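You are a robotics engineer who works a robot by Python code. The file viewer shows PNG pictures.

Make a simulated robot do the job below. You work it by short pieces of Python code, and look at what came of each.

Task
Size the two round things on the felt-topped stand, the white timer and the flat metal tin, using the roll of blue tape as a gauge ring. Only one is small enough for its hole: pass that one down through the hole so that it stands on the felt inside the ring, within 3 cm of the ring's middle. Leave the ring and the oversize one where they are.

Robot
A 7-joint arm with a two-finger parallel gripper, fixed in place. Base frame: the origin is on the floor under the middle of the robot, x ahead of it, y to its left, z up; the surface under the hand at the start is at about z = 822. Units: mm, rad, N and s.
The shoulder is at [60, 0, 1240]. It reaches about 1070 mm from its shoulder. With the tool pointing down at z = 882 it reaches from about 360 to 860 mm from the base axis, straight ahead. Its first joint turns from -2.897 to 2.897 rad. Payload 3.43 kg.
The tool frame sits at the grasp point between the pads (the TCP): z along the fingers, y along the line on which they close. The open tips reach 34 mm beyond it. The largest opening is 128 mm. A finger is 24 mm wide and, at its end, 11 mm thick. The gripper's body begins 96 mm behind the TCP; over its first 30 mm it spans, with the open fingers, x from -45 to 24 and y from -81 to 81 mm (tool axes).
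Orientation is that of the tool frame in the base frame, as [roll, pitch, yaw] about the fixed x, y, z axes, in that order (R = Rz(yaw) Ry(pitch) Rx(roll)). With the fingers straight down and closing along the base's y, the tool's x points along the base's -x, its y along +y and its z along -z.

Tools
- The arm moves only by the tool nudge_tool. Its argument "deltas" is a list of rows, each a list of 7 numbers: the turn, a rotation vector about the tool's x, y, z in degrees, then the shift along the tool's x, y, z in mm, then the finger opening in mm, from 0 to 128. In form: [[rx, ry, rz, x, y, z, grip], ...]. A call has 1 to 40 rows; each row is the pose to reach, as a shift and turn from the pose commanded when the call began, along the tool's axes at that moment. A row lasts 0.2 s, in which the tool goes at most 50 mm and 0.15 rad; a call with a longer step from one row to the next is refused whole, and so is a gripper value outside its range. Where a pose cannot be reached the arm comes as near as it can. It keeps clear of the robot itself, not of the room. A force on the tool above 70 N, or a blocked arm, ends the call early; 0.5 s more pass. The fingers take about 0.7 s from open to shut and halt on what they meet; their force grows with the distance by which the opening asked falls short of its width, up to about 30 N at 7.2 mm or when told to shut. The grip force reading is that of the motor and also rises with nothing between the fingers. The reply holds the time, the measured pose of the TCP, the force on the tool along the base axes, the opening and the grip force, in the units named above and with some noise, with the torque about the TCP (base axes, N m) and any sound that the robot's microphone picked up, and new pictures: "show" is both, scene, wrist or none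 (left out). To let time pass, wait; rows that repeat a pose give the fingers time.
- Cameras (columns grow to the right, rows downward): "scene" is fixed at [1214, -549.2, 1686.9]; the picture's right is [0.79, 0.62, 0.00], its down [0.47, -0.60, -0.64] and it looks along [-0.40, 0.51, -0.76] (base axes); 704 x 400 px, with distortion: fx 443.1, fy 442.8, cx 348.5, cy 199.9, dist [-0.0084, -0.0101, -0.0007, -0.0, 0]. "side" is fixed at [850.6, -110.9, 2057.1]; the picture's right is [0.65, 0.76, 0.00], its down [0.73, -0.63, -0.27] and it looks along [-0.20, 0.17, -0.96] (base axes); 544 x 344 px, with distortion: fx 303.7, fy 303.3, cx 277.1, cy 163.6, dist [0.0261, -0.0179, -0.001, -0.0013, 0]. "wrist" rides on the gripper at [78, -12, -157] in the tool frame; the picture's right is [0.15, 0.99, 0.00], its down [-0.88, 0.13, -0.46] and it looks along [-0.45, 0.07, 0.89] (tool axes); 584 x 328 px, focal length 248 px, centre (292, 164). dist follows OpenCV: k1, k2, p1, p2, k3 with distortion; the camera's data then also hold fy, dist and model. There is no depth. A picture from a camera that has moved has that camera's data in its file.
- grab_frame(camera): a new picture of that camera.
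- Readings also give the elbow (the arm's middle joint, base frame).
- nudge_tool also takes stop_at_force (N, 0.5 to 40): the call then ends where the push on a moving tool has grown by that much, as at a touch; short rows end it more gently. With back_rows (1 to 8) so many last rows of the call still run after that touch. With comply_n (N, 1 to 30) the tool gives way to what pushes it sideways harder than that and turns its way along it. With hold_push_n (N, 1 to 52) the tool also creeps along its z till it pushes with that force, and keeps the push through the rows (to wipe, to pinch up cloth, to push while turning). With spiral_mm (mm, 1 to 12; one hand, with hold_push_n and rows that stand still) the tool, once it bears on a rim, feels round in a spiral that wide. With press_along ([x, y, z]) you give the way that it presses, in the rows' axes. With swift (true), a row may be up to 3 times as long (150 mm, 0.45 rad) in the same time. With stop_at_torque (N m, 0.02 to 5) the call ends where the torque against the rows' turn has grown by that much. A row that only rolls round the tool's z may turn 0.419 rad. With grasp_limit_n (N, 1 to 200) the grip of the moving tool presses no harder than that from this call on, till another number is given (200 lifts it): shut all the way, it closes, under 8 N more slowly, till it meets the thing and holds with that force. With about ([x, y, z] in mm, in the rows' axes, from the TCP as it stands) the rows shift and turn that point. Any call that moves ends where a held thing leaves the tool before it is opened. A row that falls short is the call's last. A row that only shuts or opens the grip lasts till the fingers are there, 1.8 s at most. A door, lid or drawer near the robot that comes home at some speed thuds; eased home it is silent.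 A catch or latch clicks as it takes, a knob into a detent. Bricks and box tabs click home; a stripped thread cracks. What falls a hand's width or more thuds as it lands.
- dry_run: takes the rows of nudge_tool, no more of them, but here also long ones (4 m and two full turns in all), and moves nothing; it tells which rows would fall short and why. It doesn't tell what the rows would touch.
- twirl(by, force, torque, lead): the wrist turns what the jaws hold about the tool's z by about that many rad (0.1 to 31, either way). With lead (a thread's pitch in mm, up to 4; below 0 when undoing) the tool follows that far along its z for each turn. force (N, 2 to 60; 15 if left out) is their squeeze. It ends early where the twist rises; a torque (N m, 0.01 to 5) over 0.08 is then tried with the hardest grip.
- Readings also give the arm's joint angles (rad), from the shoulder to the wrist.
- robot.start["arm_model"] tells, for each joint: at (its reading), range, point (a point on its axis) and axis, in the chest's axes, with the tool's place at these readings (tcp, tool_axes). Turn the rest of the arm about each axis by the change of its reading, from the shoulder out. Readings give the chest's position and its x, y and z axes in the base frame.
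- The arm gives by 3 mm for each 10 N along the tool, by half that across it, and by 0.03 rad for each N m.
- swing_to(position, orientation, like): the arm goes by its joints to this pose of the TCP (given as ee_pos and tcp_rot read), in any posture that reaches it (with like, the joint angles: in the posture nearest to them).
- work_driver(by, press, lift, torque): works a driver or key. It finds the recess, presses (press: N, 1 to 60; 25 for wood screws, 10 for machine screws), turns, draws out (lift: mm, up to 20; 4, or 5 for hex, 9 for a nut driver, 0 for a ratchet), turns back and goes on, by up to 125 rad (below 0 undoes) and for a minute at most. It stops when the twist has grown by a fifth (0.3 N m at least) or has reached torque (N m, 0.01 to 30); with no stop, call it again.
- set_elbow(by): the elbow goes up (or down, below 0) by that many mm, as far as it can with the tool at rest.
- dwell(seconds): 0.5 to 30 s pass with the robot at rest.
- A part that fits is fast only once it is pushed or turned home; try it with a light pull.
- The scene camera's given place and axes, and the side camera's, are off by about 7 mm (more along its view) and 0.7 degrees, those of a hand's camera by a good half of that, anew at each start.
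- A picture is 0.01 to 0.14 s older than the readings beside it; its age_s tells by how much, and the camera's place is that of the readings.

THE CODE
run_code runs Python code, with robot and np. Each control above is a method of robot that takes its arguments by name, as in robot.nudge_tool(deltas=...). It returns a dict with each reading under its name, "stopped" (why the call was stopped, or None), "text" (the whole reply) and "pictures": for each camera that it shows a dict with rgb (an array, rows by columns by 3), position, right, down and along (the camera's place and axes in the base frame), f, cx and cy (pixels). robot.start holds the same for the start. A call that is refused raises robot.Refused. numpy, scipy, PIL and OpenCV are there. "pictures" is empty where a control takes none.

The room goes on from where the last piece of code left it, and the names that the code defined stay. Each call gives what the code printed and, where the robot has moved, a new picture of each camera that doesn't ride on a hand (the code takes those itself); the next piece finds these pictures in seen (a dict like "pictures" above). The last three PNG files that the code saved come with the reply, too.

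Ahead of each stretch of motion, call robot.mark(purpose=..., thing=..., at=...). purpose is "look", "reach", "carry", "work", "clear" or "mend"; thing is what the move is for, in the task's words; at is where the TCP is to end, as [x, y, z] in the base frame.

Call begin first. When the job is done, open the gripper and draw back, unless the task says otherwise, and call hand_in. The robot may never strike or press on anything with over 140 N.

Request:
begin()

```text
The code runs in /workdir/runs/start0.
time: 0.0
ee_pos: [591.1, 254.6, 1090.4]
tcp_rot: [3.141, 0.0, -3.141]
contact_force: [-0.3, -0.1, -0.8]
moment: [0.01, -0.03, 0.01]
grip_width: 128.3
gripper_force: 0.0
joint angles: [0.353, 1.669, -1.426, 1.721, -1.452, 1.698, -1.759]
elbow: [480.0, -112.1, 1289.1]
chest position: [59.2, 1.0, 1241.0]
chest axes: [[1.0, 0.0002, 0.0], [-0.0002, 1.0, 0.0], [0.0, 0.0, 1.0]]
at 0 s; pictures: scene, side
```

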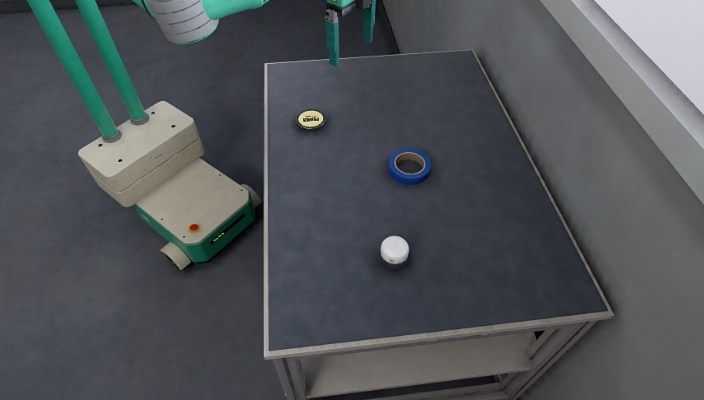

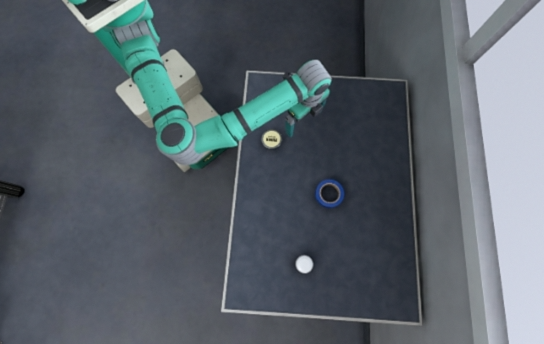

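```python
from PIL import Image
import cv2
print({k:(v if k!='pictures' else list(v)) for k,v in robot.start.items()})
P={}
for c in ['scene','side','wrist']:
    r=robot.grab_frame(camera=c)
    P[c]=r['pictures'][c]
    print(c,{k:v for k,v in P[c].items() if k!='rgb'})
def crop(im,x0,y0,x1,y1,s):
    return cv2.resize(np.ascontiguousarray(im[y0:y1,x0:x1]),None,fx=s,fy=s,interpolation=cv2.INTER_CUBIC)
Image.fromarray(crop(P['scene']['rgb'],270,90,450,290,6)).save('a.png')
Image.fromarray(crop(P['side']['rgb'],245,115,365,285,7)).save('b.png')
Image.fromarray(crop(P['wrist']['rgb'],0,0,584,328,2)).save('c.png')
```

```text
{'stopped': None, 'text': 'time: 0.0\nee_pos: [591.1, 254.6, 1090.4]\ntcp_rot: [3.141, 0.0, -3.141]\ncontact_force: [-0.3, -0.1, -0.8]\nmoment: [0.01, -0.03, 0.01]\ngrip_width: 128.3\ngripper_force: 0.0\njoint angles: [0.353, 1.669, -1.426, 1.721, -1.452, 1.698, -1.759]\nelbow: [480.0, -112.1, 1289.1]\nchest position: [59.2, 1.0, 1241.0]\nchest axes: [[1.0, 0.0002, 0.0], [-0.0002, 1.0, 0.0], [0.0, 0.0, 1.0]]', 'time': 0.0, 'ee_pos': [591.1, 254.6, 1090.4], 'tcp_rot': [3.141, 0.0, -3.141], 'contact_force': [-0.3, -0.1, -0.8], 'moment': [0.01, -0.03, 0.01], 'grip_width': 128.3, 'gripper_force': 0.0, 'joint angles': [0.353, 1.669, -1.426, 1.721, -1.452, 1.698, -1.759], 'elbow': [480.0, -112.1, 1289.1], 'chest position': [59.2, 1.0, 1241.0], 'chest axes': [[1.0, 0.0002, 0.0], [-0.0002, 1.0, 0.0], [0.0, 0.0, 1.0]], 'pictures': ['scene', 'wrist', 'side'], 'arm_model': {'at': [0.35291, 1.66766, -1.42576, 1.72107, -1.45246, 1.6989, -1.75877], 'range': [[-2.86234, 2.86234], [-1.46608, 2.16421], [-2.56563, 2.56563], [0.03491, 2.56563], [-2.86234, 2.86234], [-2.00713, 2.00713], [-3.00197, 3.00197]], 'point': [[0.1, 0.0, 100.2], [0.1, 0.0, 0.2], [121.8, -44.9, 12.8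], [419.3, -111.6, 48.0], [481.6, 0.4, 68.5], [530.1, 255.8, 102.0], [530.1, 255.8, 32.0]], 'axis': [[0.0, 0.0, -1.0], [-0.3456, -0.9384, 0.0], [0.934, -0.344, 0.0967], [-0.1397, -0.1026, 0.9849], [0.1852, 0.9744, 0.1278], [-0.9824, 0.1868, 0.0], [0.0, -0.0001, -1.0]], 'slides': [False, False, False, False, False, False, False], 'tcp': [530.1, 255.7, -149.0], 'tool_axes': [[-1.0, -0.0002, 0.0], [-0.0002, 1.0, -0.0001], [0.0, -0.0001, -1.0]]}}
scene {'position': array([1214. , -549.2, 1686.9]), 'right': array([0.7864, 0.6178, 0.    ]), 'down': array([ 0.4723, -0.6012, -0.6445]), 'along': array([-0.3982,  0.5068, -0.7646]), 'f': 443.1, 'cx': 348.5, 'cy': 199.9, 'fy': 442.8, 'dist': array([-0.0084, -0.0101, -0.0007, -0.    ,  0.    ]), 'model': 'radial', 'age_s': 0.046}
side {'position': array([ 850.6, -110.9, 2057.1]), 'right': array([0.6546, 0.756 , 0.    ]), 'down': array([ 0.7289, -0.6312, -0.2652]), 'along': array([-0.2005,  0.1736, -0.9642]), 'f': 303.7, 'cx': 277.1, 'cy': 163.6, 'fy': 303.3, 'dist': array([ 0.0261, -0.0179, -0.001 , -0.0013,  0.    ]), 'model': 'radial', 'age_s': 0.046}
wrist {'position': array([ 511.5,  245.2, 1247.4]), 'right': array([-1.465e-01,  9.892e-01,  7.000e-04]), 'down': array([0.8807, 0.1301, 0.4554]), 'along': array([ 0.4504,  0.0673, -0.8903]), 'f': 248.2, 'cx': 292.0, 'cy': 164.0, 'age_s': 0.048}
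at 0 s; pictures: a.png, b.png, c.png
```

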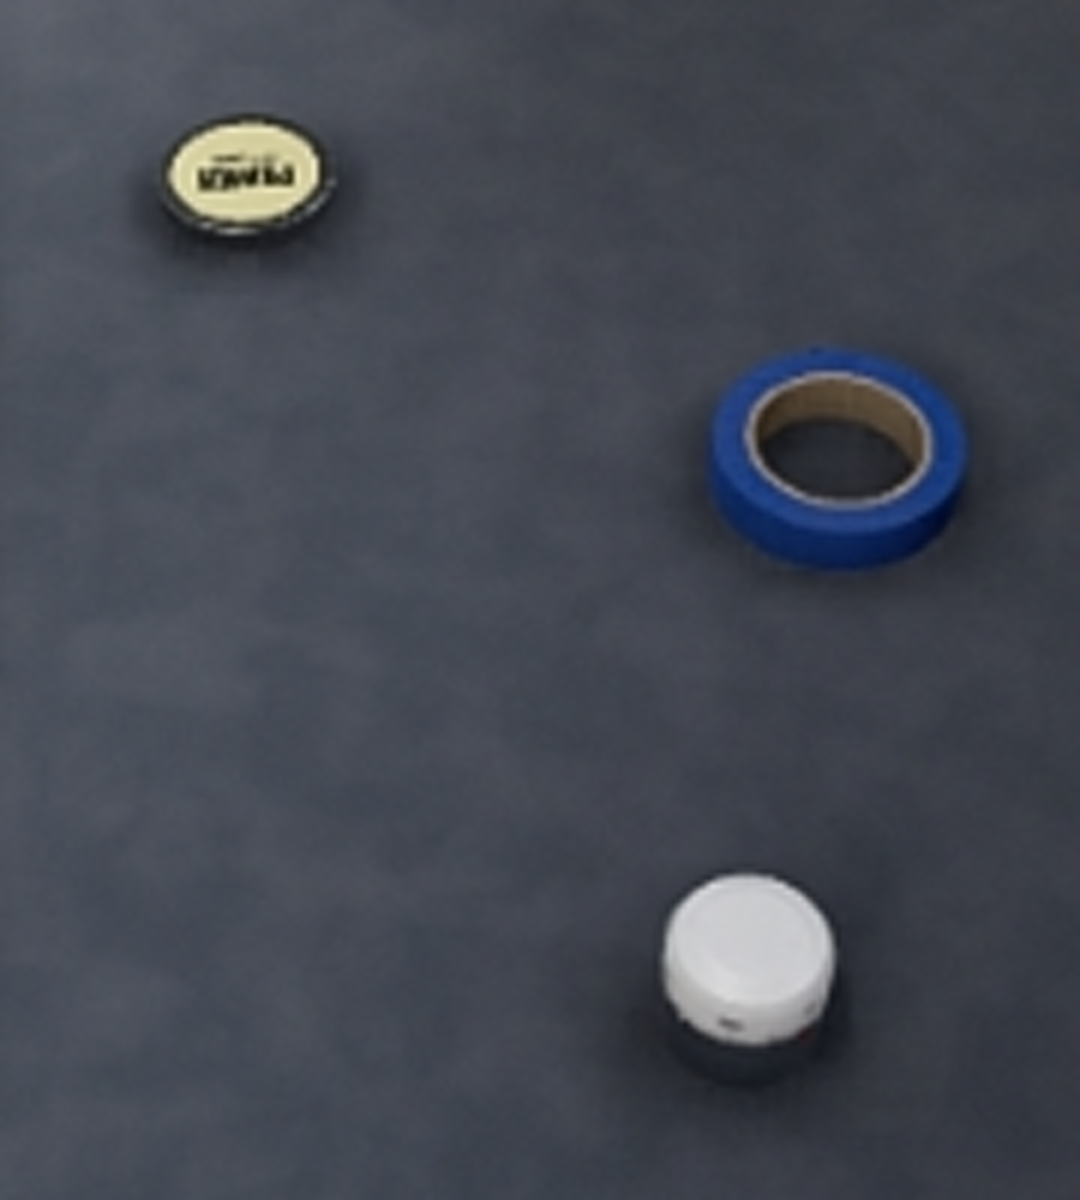

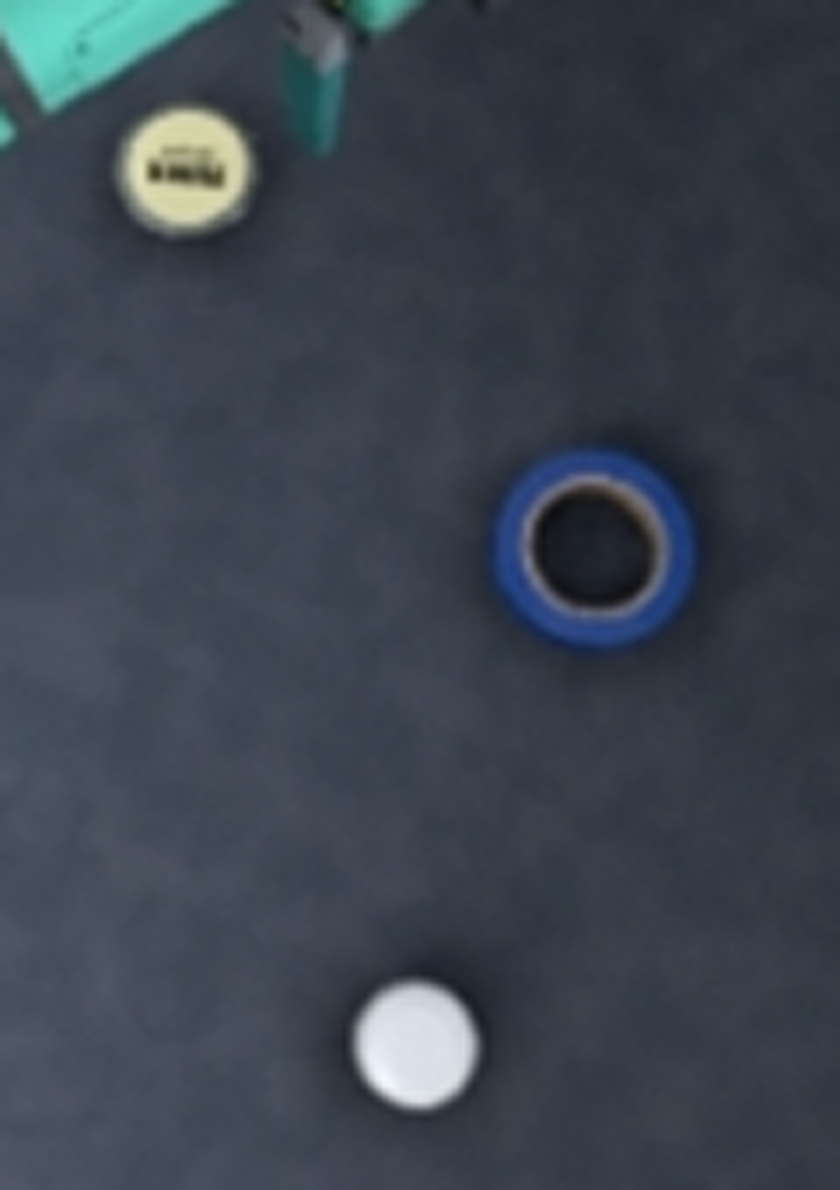

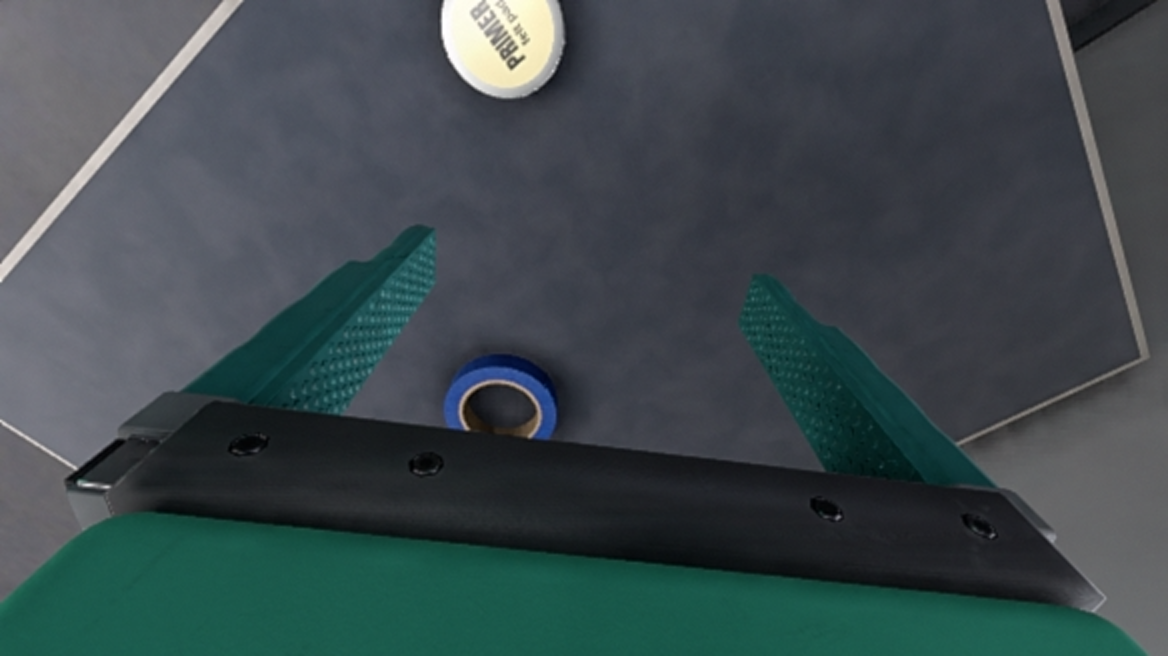

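```python
def Kd(c):
    K=np.array([[c['f'],0,c['cx']],[0,c.get('fy',c['f']),c['cy']],[0,0,1.]])
    return K,np.array(c.get('dist',np.zeros(5)),float)
def Rm(c): return np.array([c['right'],c['down'],c['along']],float)
def ray(c,uv):
    K,d=Kd(c)
    p=cv2.undistortPoints(np.array(uv,float).reshape(-1,1,2),K,d).reshape(-1,2)
    v=np.c_[p,np.ones(len(p))]@Rm(c)
    return v/np.linalg.norm(v,axis=1)[:,None]
def onz(c,uv,z):
    v=ray(c,uv); o=np.array(c['position'])
    return o+v*((z-o[2])/v[:,2])[:,None]
def proj(c,X):
    K,d=Kd(c)
    Xc=(np.array(X,float).reshape(-1,3)-c['position'])@Rm(c).T
    return cv2.projectPoints(Xc,np.zeros(3),np.zeros(3),K,d)[0].reshape(-1,2)
def tri(obs):
    A=np.zeros((3,3));b=np.zeros(3)
    for c,uv in obs:
        v=ray(c,uv)[0];M=np.eye(3)-np.outer(v,v);A+=M;b+=M@c['position']
    X=np.linalg.solve(A,b)
    return X,[np.round(proj(c,X)[0]-uv,1) for c,uv in obs]
def avg(cam,n=8):
    fr=[robot.grab_frame(camera=cam)['pictures'][cam] for i in range(n)]
    c=dict(fr[-1]); c['rgb']=np.mean([f['rgb'].astype(float) for f in fr],0).astype(np.uint8)
    c['rgbf']=np.mean([f['rgb'].astype(float) for f in fr],0)
    for k in ['position','right','down','along']:
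        c[k]=np.mean([f[k] for f in fr],0)
    return c
A={c:avg(c) for c in ['scene','side','wrist']}
sc,sd,w0=A['scene'],A['side'],A['wrist']
a=lambda x,y:[270+(x+.5)/6-.5,90+(y+.5)/6-.5]
b=lambda x,y:[245+(x+.5)/7-.5,115+(y+.5)/7-.5]
print('tin',tri([(sc,a(245,172)),(sd,b(186,168))]))
print('ring',tri([(sc,a(840,439)),(sd,b(595,547))]))
print('timer',tri([(sc,a(749,935)),(sd,b(416,1045))]))
print('ring w',onz(w0,[250,205],846),'tin w',onz(w0,[251,12],842))
def gam(im,g=0.6): return (255*(im/255.)**g).astype(np.uint8)
s=12
t=[crop(gam(sc['rgbf']),x-28,y-28,x+28,y+28,s) for x,y in [(311,120),(410,166),(395,252)]]
t2=[crop(gam(sd['rgbf']),x-21,y-21,x+21,y+21,16) for x,y in [(271,139),(330,193),(304,264)]]
Image.fromarray(np.vstack([np.hstack(t),np.hstack(t2)])).save('a.png')
Image.fromarray(np.hstack([crop(gam(w0['rgbf']),210,0,290,60,10),crop(gam(w0['rgbf']),210,168,290,228,10)])).save('b.png')
```

```text
tin (array([512.16138292, 158.13716907, 873.376292  ]), [array([-2.3, -0. ]), array([1.6, 0.2])])
ring (array([833.47258128, 183.10599242, 873.58001704]), [array([-1.8,  0.1]), array([1.1, 0.3])])
timer (array([960.2322881 , -73.90201956, 907.87163741]), [array([-1.5,  0. ]), array([0.8, 0.2])])
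ring w [[817.11915083 206.49753367 846.        ]] tin w [[489.05156313 184.25695449 842.        ]]
at 0 s; pictures: b.png
```

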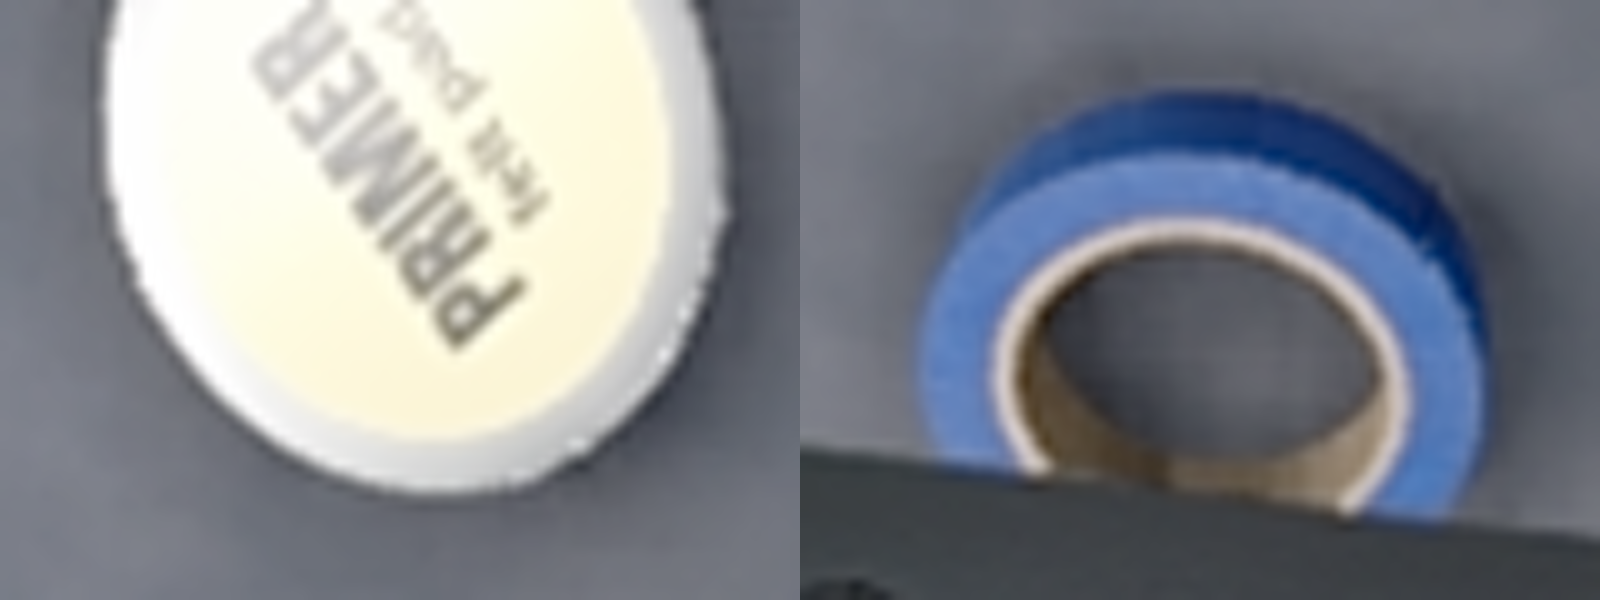

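View /workdir/runs/start0/a.png

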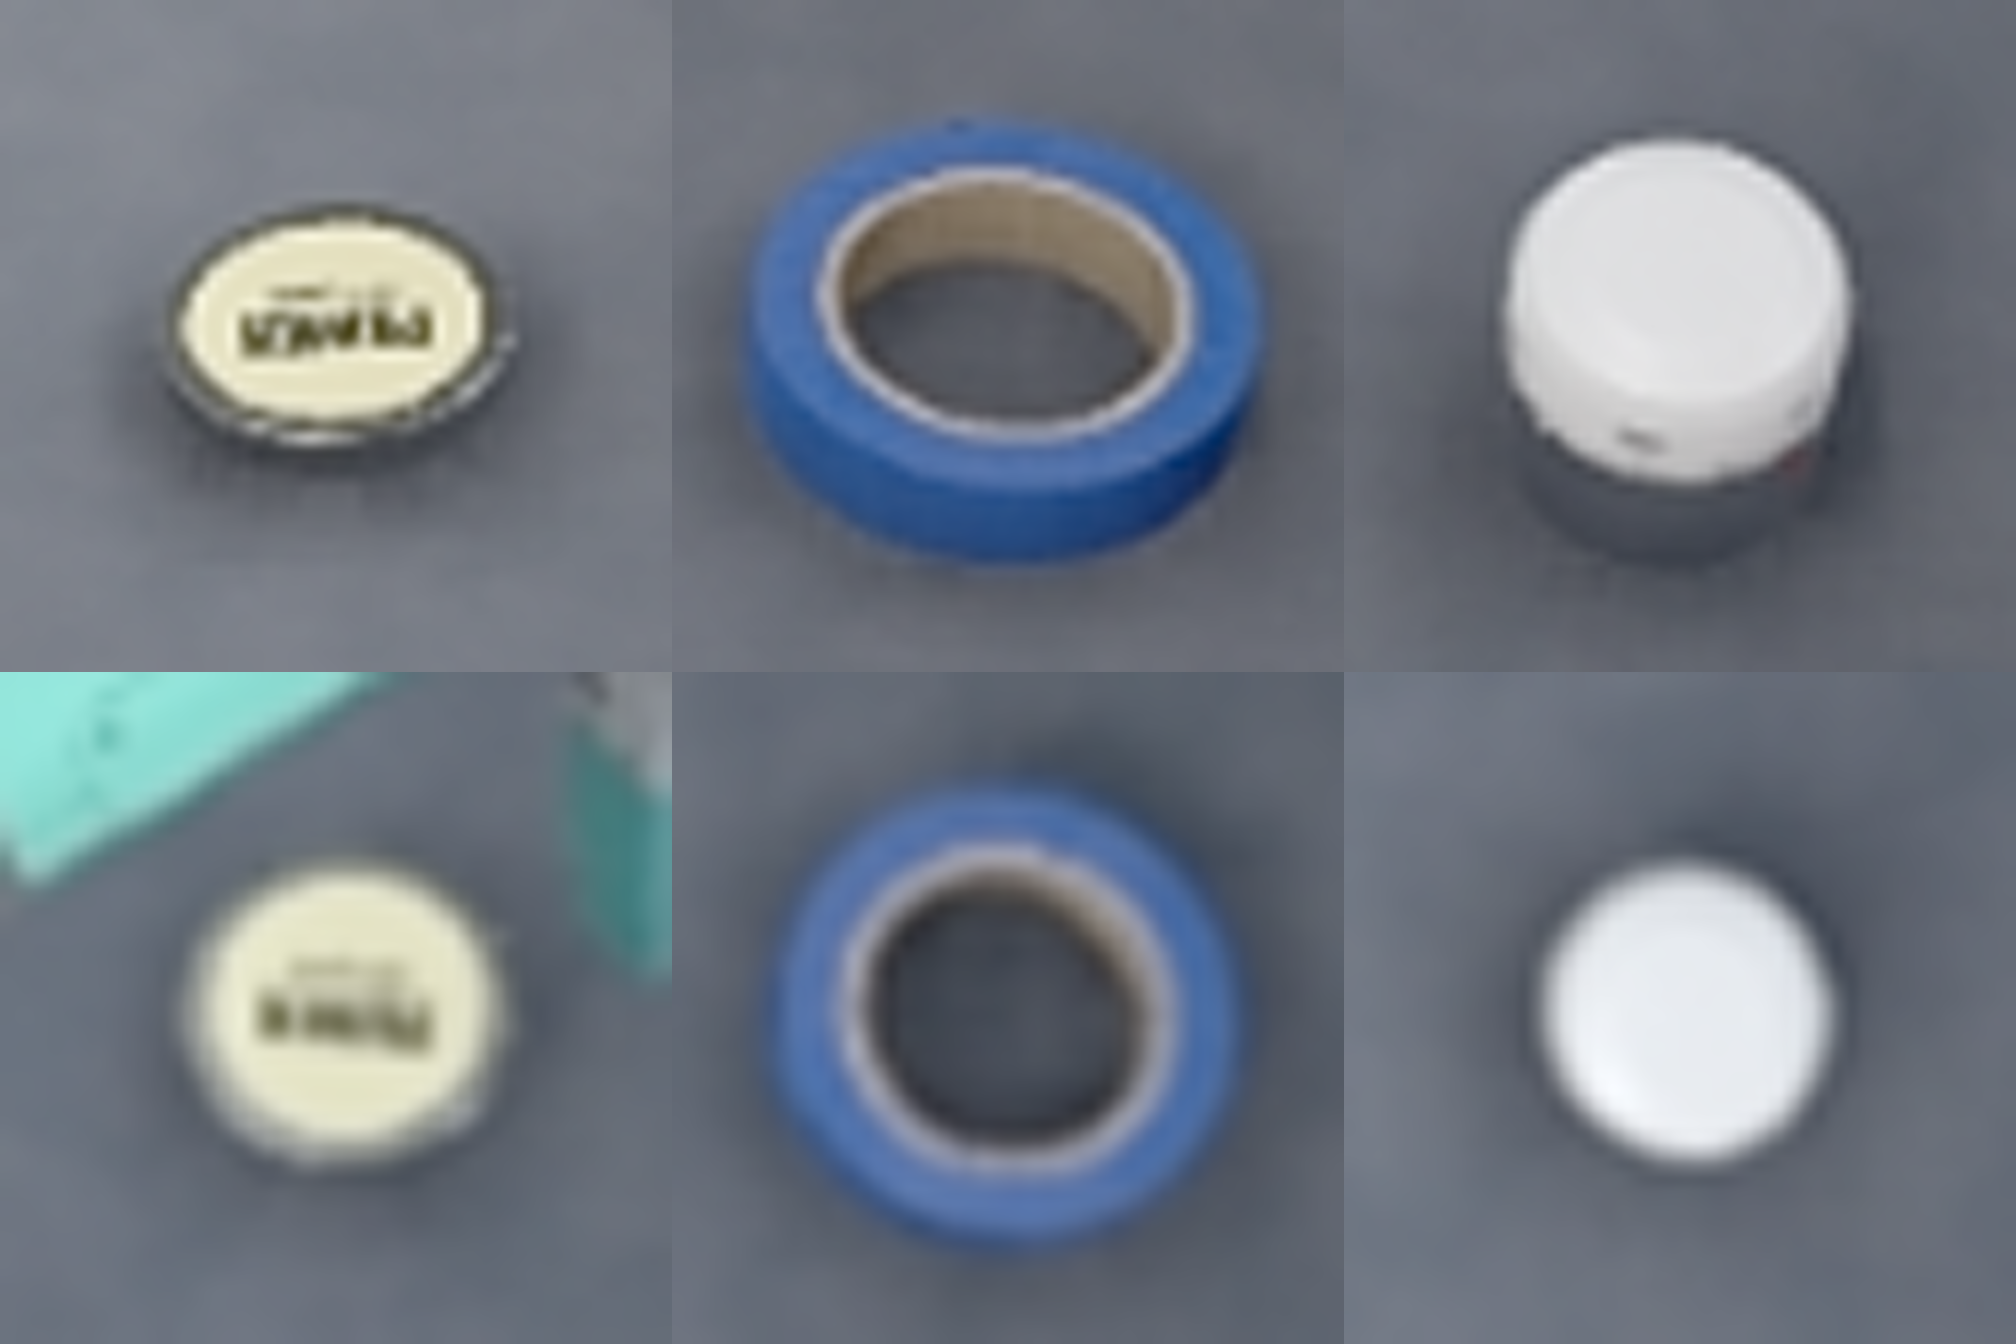

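```python
def tiles(c,pts,h=12,s=16,g=0.7):
    im=np.pad(gam(c['rgbf'],g),((h,h),(h,h),(0,0)))
    out=[]
    for x,y in pts:
        t=crop(im,x,y,x+2*h+1,y+2*h+1,s).copy()
        m=int((h+.5)*s); cv2.drawMarker(t,(m,m),(255,0,0),cv2.MARKER_CROSS,10,1)
        cv2.putText(t,f'{x},{y}',(4,16),0,0.55,(255,255,0),1)
        out.append(t)
    return np.hstack(out)
r1=tiles(sc,[(265,63),(472,50),(613,315),(265,355)])
r2=tiles(sd,[(247,71),(407,80),(421,324),(222,311)])
r3=np.hstack([tiles(sc,[(334,62),(369,38)]),tiles(sd,[(290,134)]),tiles(w0,[(572,179)])])
Image.fromarray(np.vstack([r1,r2,r3])).save('d.png')
Image.fromarray(tiles(w0,[(210,125),(380,148)],h=24,s=16)).save('e.png')
```

```text
at 0 s; pictures: d.png, e.png
```

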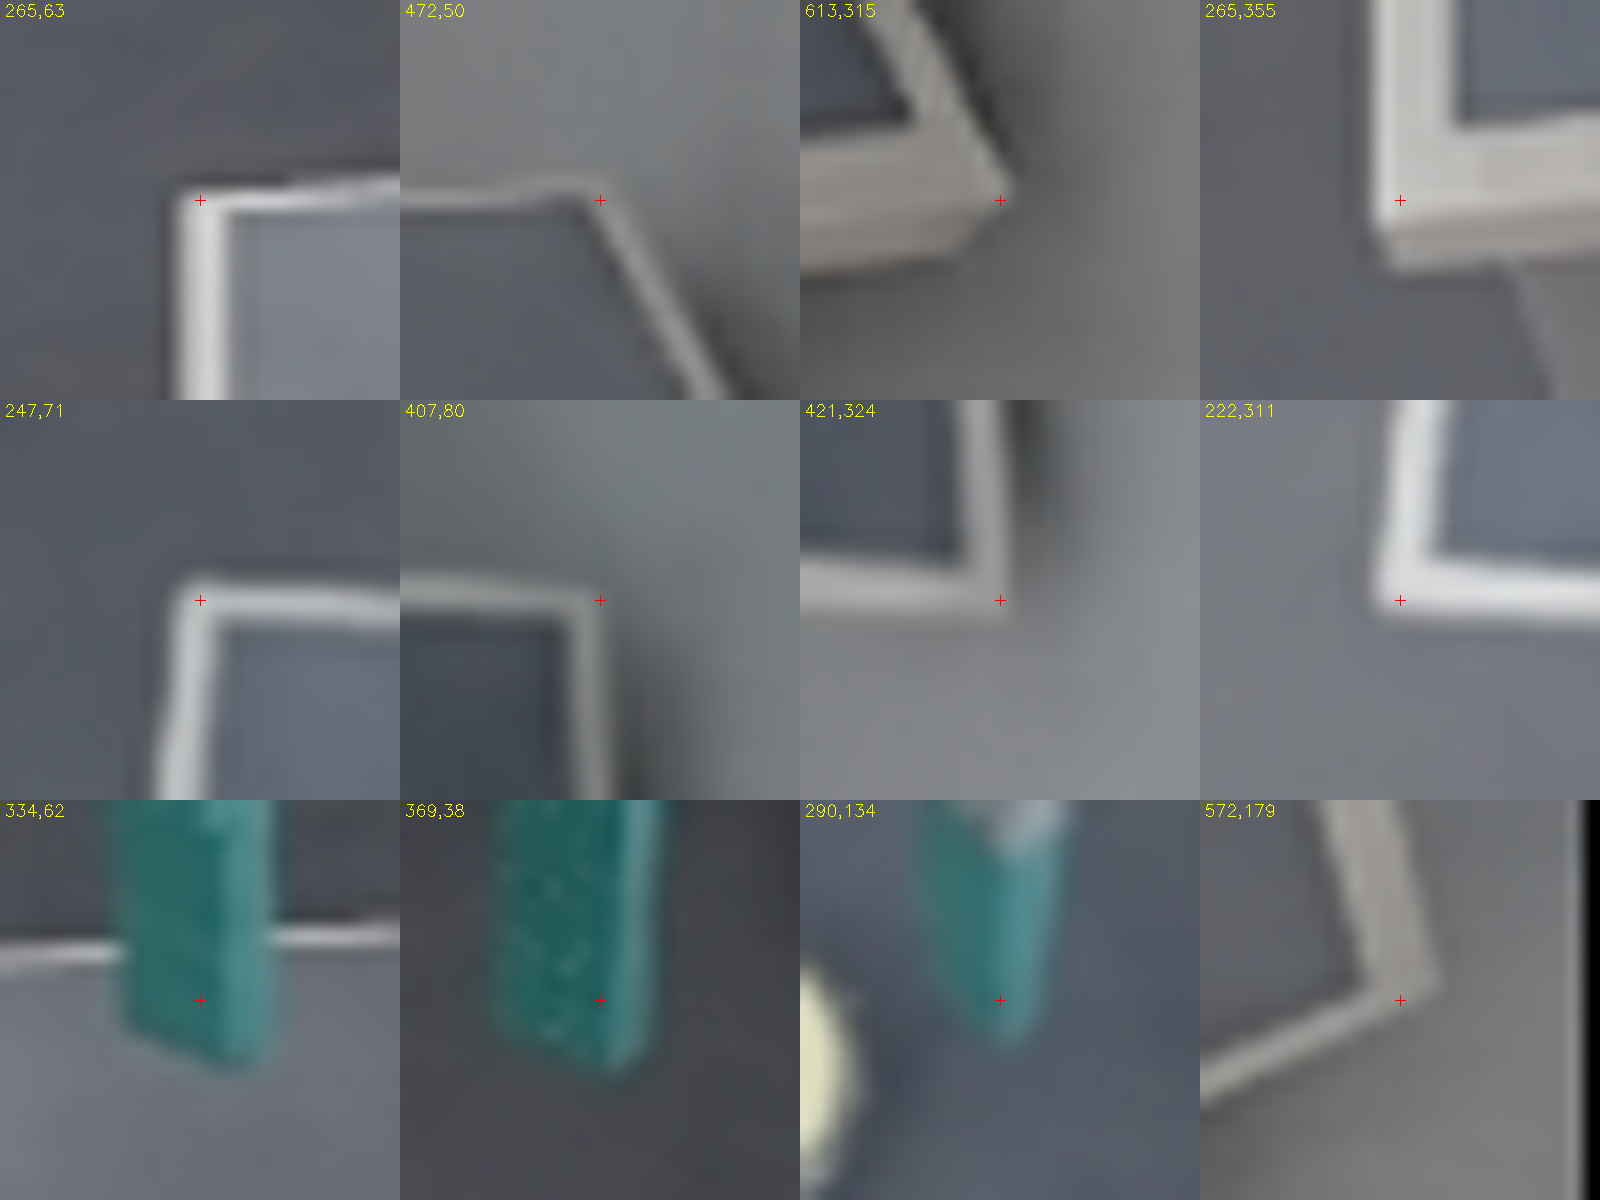

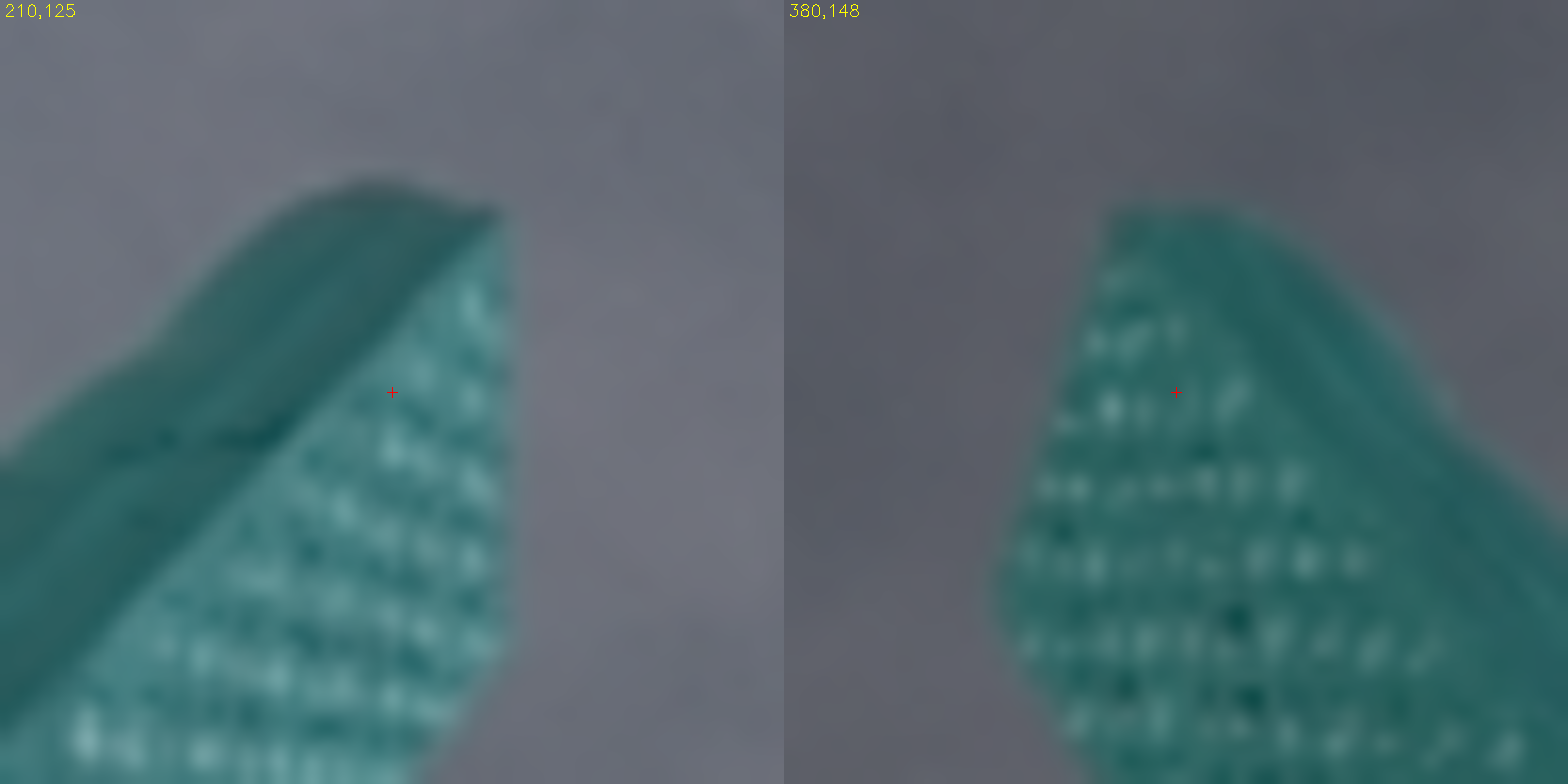

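```python
from scipy.spatial.transform import Rotation as Ro
from scipy.optimize import least_squares
from scipy.ndimage import map_coordinates, gaussian_filter1d
def radial(img,c0,ax,ay,angs,mode,span=2.5):
    out=[]
    for a_ in angs:
        p=np.array([ax*np.cos(a_),ay*np.sin(a_)]); n=np.array([np.cos(a_)/ax,np.sin(a_)/ay]); n/=np.linalg.norm(n)
        t=np.arange(-span,span,.05); q=np.array(c0)+p+t[:,None]*n
        v=gaussian_filter1d(map_coordinates(img,[q[:,1],q[:,0]],order=3,mode='nearest'),4,mode='nearest')
        s_={'ridge':v,'fall':-np.gradient(v),'rise':np.gradient(v)}[mode]
        i=np.argmax(s_)
        if 3<i<len(t)-4: out.append(q[i])
    return np.array(out)
full=np.radians(np.arange(0,360,10))
red=lambda c:c['rgbf'][...,0]
E={}
E['sc_core']=radial(red(sc),(409.5,162.8),14.9,10.8,full,'ridge',2)
E['sd_core']=radial(red(sd),(329.5,192.6),9.7,9.7,full,'ridge',2)
E['w0_core']=radial(red(w0),(249.8,206.5),20,16.2,np.radians(np.arange(150,400,10)),'ridge',2.5)
E['sc_lab']=radial(red(sc),(310.4,118.2),12.7,8.4,full,'fall',1.5)
E['sd_lab']=radial(red(sd),(271.2,138.5),8.9,8.6,full,'fall',1.5)
yl=w0['rgbf'][...,0]-w0['rgbf'][...,2]
E['w0_tin']=radial(red(w0),(251,14),31,34.5,np.radians(np.arange(-20,200,8)),'fall',4)
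E['sd_tim']=radial(red(sd),(304,263.8),9,9.3,full,'fall',2)
def circ(X):
    M=np.c_[2*X[:,:2],np.ones(len(X))]; s_=np.linalg.lstsq(M,(X[:,:2]**2).sum(1),rcond=None)[0]
    r=np.sqrt(s_[2]+s_[0]**2+s_[1]**2); return np.round([s_[0],s_[1],2*r,np.std(np.linalg.norm(X[:,:2]-s_[:2],axis=1))],1)
def adj(c,p):
    # p: offsets in camera axes (mm), rotvec (deg)
    d=dict(c); R0=Rm(c); R=Ro.from_rotvec(np.radians(p[3:6])).as_matrix()@R0
    d['position']=np.array(c['position'])+R0.T@p[:3]; d['right'],d['down'],d['along']=R; return d
def pose(r): return np.array(r['ee_pos'],float),Ro.from_euler('xyz',r['tcp_rot']).as_matrix()
p0,R0=pose(robot.start)
T0=lambda v:p0+np.array(v,float)@R0.T
csc=np.array([(266.7,63.8),(470.8,49.8),(608.1,310.3),(268.3,350.5)])
csd=np.array([(248.1,72.1),(405,81.1),(419,322.1),(223.75,308.4)])
def cres(c,uv,cx,cy,z,r):
    X=onz(c,uv,z); d=np.linalg.norm(X[:,:2]-[cx,cy],axis=1)-r
    return d*c['f']/((X-c['position'])@c['along'])
def res(x):
    S,D,W=adj(sc,x[0:6]),adj(sd,x[6:12]),adj(w0,x[12:18])
    zt=x[18]; C=np.c_[x[19:27].reshape(4,2),np.full(4,zt)]
    rg=x[27:31]; tn=x[31:36]
    o=[x[0:3]/5,x[3:6]/.5,x[6:9]/5,x[9:12]/.5,x[12:15]/3,x[15:18]/.3,[(zt-822)/2]]
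    o+=[(proj(S,C)-csc).ravel()/.5,(proj(D,C)-csd).ravel()/.5,(proj(W,C[1])-(570.1,178.2)).ravel()/.7]
    o+=[(proj(W,T0([[12,-64,34],[-12,-64,34],[12,64,34],[-12,64,34]]))-[(217.25,113.6),(217.5,141.1),(376.1,136.3),(368.4,161.9)]).ravel()/1.5]
    o+=[(proj(S,T0([[-12,64,34],[12,64,34],[-12,-74,34],[12,-74,34]]))-[(369.6,42.9),(362.6,40.2),(336.2,66.7),(329.2,63.7)]).ravel()/1.]
    o+=[(proj(D,T0([[-12,-74,34]]))-[(290.5,137)]).ravel()/1.]
    for c,k in [(S,'sc_core'),(D,'sd_core'),(W,'w0_core')]: o.append(cres(c,E[k],*rg)/1.)
    for c,k in [(S,'sc_lab'),(D,'sd_lab')]: o.append(cres(c,E[k],*tn[:4])/1.)
    o.append(cres(W,E['w0_tin'],tn[0],tn[1],tn[2]-2,tn[4])/1.5)
    return np.concatenate(o)
x0=np.r_[np.zeros(18),822,onz(sc,csc,822)[:,:2].ravel(),820,200,848,40,495,180,845,36,42]
f=least_squares(res,x0); X0=f.x
np.set_printoptions(suppress=True,precision=2,linewidth=150)
print(f.cost,X0[:18].reshape(3,6),X0[18:27],'\nring',X0[27:31],'\ntin',X0[31:]); print(f.fun[19:55])
S,D,W=adj(sc,X0[0:6]),adj(sd,X0[6:12]),adj(w0,X0[12:18])
print('timer',tri([(S,(395-28+(1678-1344)/12-.5,252-28+272/12-.5)),(D,(304,263.8))]))
for z in (865,875,885): print(z,circ(onz(D,E['sd_tim'],z)))
```

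```text
9.625697585528046 [[ 0.2  -3.81 -2.92  0.63 -0.    0.07]
 [ 3.2   0.55  3.67 -0.41 -0.43 -0.29]
 [-5.26  4.11  1.68  0.26  0.14  0.04]] [ 821.47  179.43  315.6   685.18  823.86 1391.35  118.46  885.3  -388.48] 
ring [830.48 200.46 845.81  39.3 ] 
tin [499.51 178.68 840.62  36.4   43.56]
[-0.03  0.19  0.05  0.46  0.51 -0.31 -0.19 -0.26  0.07 -0.16 -0.12 -0.24 -0.88  0.11  0.27  0.46  0.1   0.07  0.42  0.05  0.07  0.42 -0.47 -0.16
 -0.86  0.    0.19 -0.06 -0.1  -0.41  0.43  0.06 -0.04 -0.4  -0.04  0.26]
timer (array([959.97, -62.27, 878.73]), [array([0.1, 0. ]), array([-0.1, -0. ])])
865 [961.2 -61.5  63.    0.3]
875 [960.3 -61.9  62.4   0.3]
885 [959.4 -62.3  61.9   0.3]
at 0 s; pictures: none, as the robot has not moved
```

```python
Rdown=np.diag([-1.,1,-1])
def Rt(tilt,yaw=0): return Ro.from_euler('z',yaw,degrees=True).as_matrix()@Ro.from_euler('y',-tilt,degrees=True).as_matrix()@Rdown
cmd={'p':p0.copy(),'R':R0.copy(),'g':128.}
def row(p,R,g):
    return list(np.degrees(Ro.from_matrix(cmd['R'].T@R).as_rotvec()))+list(cmd['R'].T@(np.array(p)-cmd['p']))+[float(g)]
for tl in (18,22,26,30,34):
    R=Rt(tl,0); z=R[:,2]
    g=np.array([960,-62,867])-22*z; pl=np.array([830.5,200.5,867])-22*z
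    rows=[row(g-70*z,R,100),row(g,R,100),row(g+[0,0,50],R,100),row(pl+[0,0,50],R,100),row(pl,R,100)]
    print(tl,z,robot.dry_run(deltas=rows)['text'])
# timer profile overlay in the scene picture
def overlay(c,circles,box,s,g=0.6):
    x0,y0,x1,y1=box; im=crop(gam(c['rgbf'],g),x0,y0,x1,y1,s).copy()
    t=np.linspace(0,2*np.pi,72,endpoint=False)
    for cx,cy,z,r in circles:
        for u,v in proj(c,np.c_[cx+r*np.cos(t),cy+r*np.sin(t),np.full(len(t),z)]):
            cv2.circle(im,(int((u-x0+.5)*s),int((v-y0+.5)*s)),1,(255,0,0),-1)
    return im
Image.fromarray(np.hstack([overlay(S,[(960,-62,822,30.5),(960,-62,851,30.5),(960,-62,878.5,25)],(367,224,423,280),14),overlay(S,[(830.5,200.5,846,38),(830.5,200.5,822,38),(830.5,200.5,846,56),(830.5,200.5,822,56)],(382,138,438,194),14)])).save('f.png')
```

```text
18 [ 0.31  0.   -0.95] every row is in reach
22 [ 0.37  0.   -0.93] every row is in reach
26 [ 0.44  0.   -0.9 ] every row is in reach
30 [ 0.5   0.   -0.87] every row is in reach
34 [ 0.56  0.   -0.83] every row is in reach
at 0 s; pictures: scene, side, f.png
```

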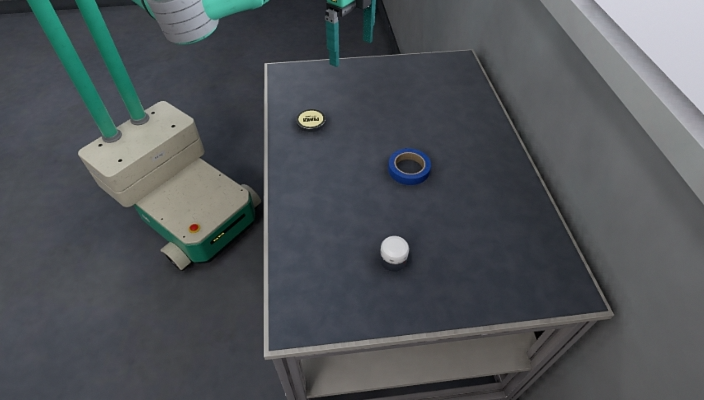

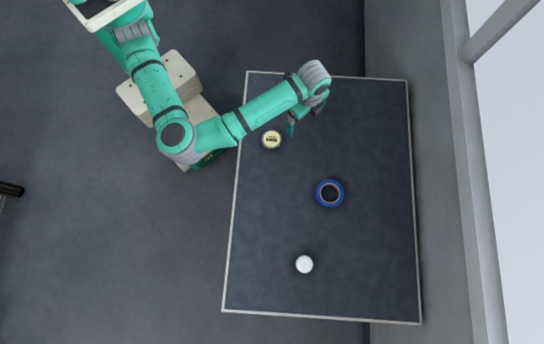

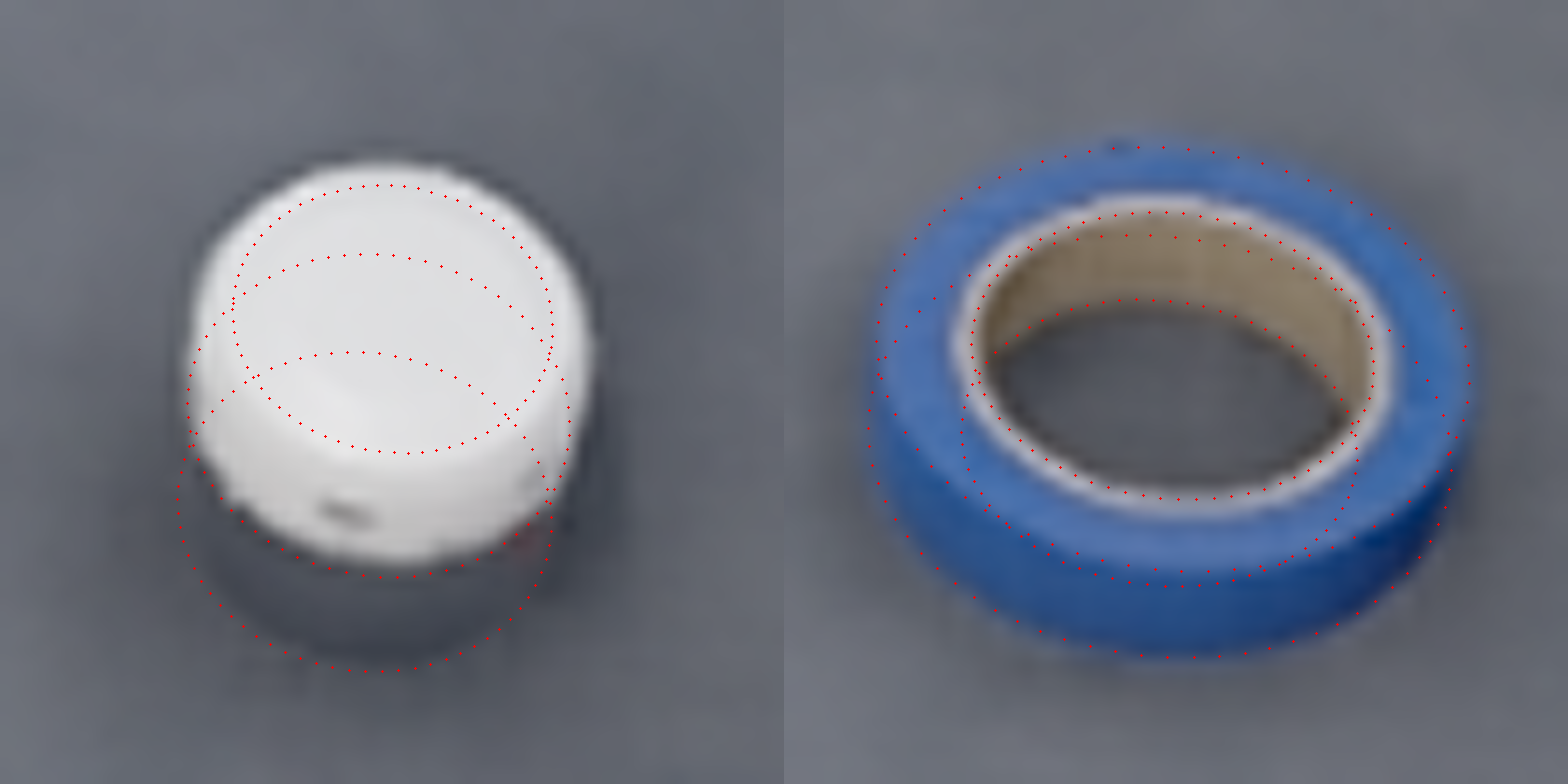

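```python
from scipy.spatial.transform import Slerp
from scipy.special import comb
def plan(ctrl,R1=None,g1=None,n=10):
    ctrl=np.array([cmd['p']]+[np.array(c,float) for c in ctrl]); k=len(ctrl)-1
    R1=cmd['R'] if R1 is None else R1; g1=cmd['g'] if g1 is None else g1
    u=np.linspace(0,1,400); B=sum(comb(k,i)*(u**i*(1-u)**(k-i))[:,None]*ctrl[i] for i in range(k+1))
    L=np.r_[0,np.cumsum(np.linalg.norm(np.diff(B,axis=0),axis=1))]+u*1e-9
    sl=Slerp([0,1],Ro.from_matrix([cmd['R'],R1])); out=[]
    for i in range(1,n+1):
        t=i/n; s_=min(1,3*t*t-2*t**3)
        out.append((np.array([np.interp(s_*L[-1],L,B[:,j]) for j in range(3)]),sl(s_).as_matrix(),cmd['g']+(g1-cmd['g'])*s_))
    return out
def run(ps,**kw):
    r=robot.nudge_tool(deltas=[row(*q) for q in ps],**kw)
    if r['stopped'] is None: cmd['p'],cmd['R'],cmd['g']=np.array(ps[-1][0],float),ps[-1][1],ps[-1][2]
    else: cmd['p']=pose(r)[0]
    print(r['stopped'],r['text']); return r
RG=Rt(26,0); zg=RG[:,2]
G=np.array([960,-62,867.])-22*zg; pre=G-65*zg
robot.mark(purpose='reach',thing='white timer',at=G.tolist())
r1=run(plan([pre-90*zg,pre],RG,96,n=17))
w1=avg('wrist',4); sc1=avg('scene',4); sd1=avg('side',4)
W1=adj(w1,X0[12:18])
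Image.fromarray(overlay(W1,[(960,-62,822,30.5),(960,-62,851,30.5),(960,-62,878.5,25)],(192,40,412,200),6,g=.8)).save('g.png')
```

```text
None time: 3.9
ee_pos: [922.6, -60.4, 944.9]
tcp_rot: [-3.141, 0.449, -3.141]
contact_force: [0.0, -0.5, 0.3]
moment: [-0.01, 0.02, 0.0]
grip_width: 96.7
gripper_force: 0.0
joint angles: [0.555, 1.463, -1.56, 1.005, -1.881, 1.121, -2.637]
elbow: [450.0, -191.8, 1193.8]
joints allow a turn about the tool's z of: [5.934, -0.349]
chest position: [59.3, 1.0, 1241.0]
chest axes: [[1.0, 0.0002, 0.0], [-0.0002, 1.0, 0.0], [0.0, 0.0, 1.0]]
at 4 s; pictures: scene, side, g.png
```

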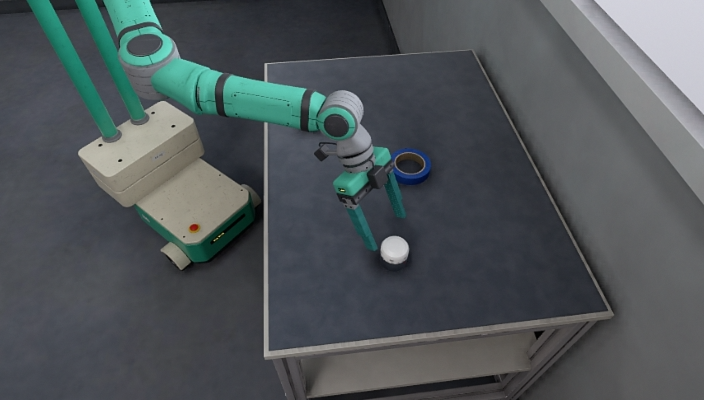

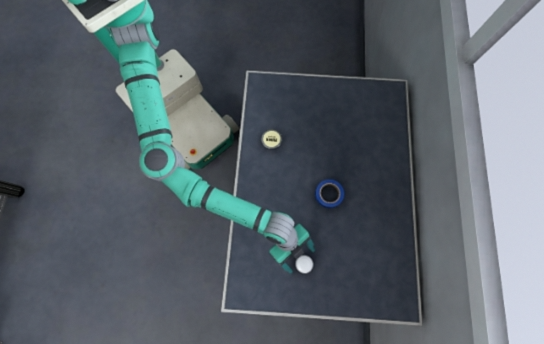

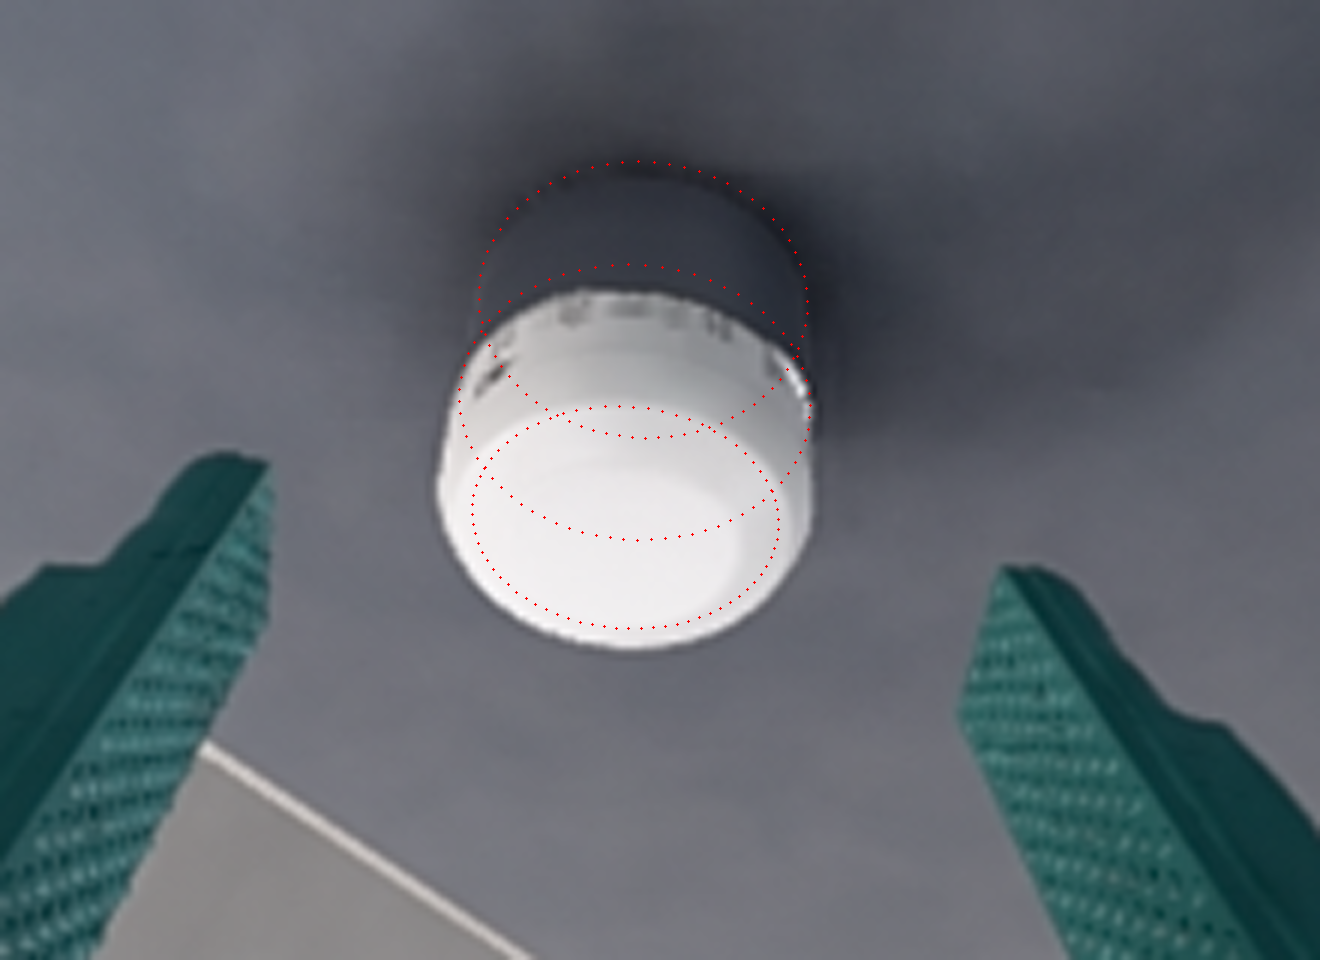

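```python
E['w1_bot']=radial(red(w1),(297.2,110.5),29.5,22.5,np.radians(np.arange(205,345,6)),'fall',2.5)
E['w1_top']=radial(red(w1),(295.8,123),31,24.5,np.radians(np.arange(0,185,8)),'fall',3)
E['sc_bot']=radial(red(sc),(394,252.5),13.6,11.2,np.radians(np.arange(25,165,8)),'fall',2)
E['sc_top']=radial(red(sc),(394.4,247),14,11.9,np.radians(np.arange(195,365,8)),'fall',2)
p1,R1=pose(r1); T1=lambda v:p1+np.array(v,float)@R1.T
def rt(x):
    return np.r_[cres(W1,E['w1_bot'],x[0],x[1],x[2],x[3]),cres(S,E['sc_bot'],x[0],x[1],x[2],x[3]),cres(W1,E['w1_top'],x[0],x[1],x[4],x[5]),cres(S,E['sc_top'],x[0],x[1],x[4],x[5])]
f2=least_squares(rt,[960,-62,853,30.5,875,29],loss='soft_l1'); print(f2.x,np.std(f2.fun))
def dots(c,X,box,s,g=.7):
    x0,y0,x1,y1=box; im=crop(gam(c['rgbf'],g),x0,y0,x1,y1,s).copy()
    for u,v in proj(c,X): cv2.circle(im,(int((u-x0+.5)*s),int((v-y0+.5)*s)),3,(255,0,0),-1)
    return im
def tips(g): return [[a_,b_*(g/2+c_),34] for a_ in (-12,12) for b_ in (-1,1) for c_ in (0,11)]
Image.fromarray(np.hstack([dots(adj(sc1,X0[:6]),T1(tips(96.5)),(350,195,420,275),10),dots(adj(sd1,X0[6:12]),T1(tips(96.5)),(272,232,322,282),16)])).save('h.png')
Image.fromarray(dots(W1,T1(tips(96.5)),(192,80,412,200),6)).save('i.png')
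```

```text
[960.52 -62.19 859.    31.77 877.91  29.76] 0.36797709773861526
at 4 s; pictures: h.png, i.png
```

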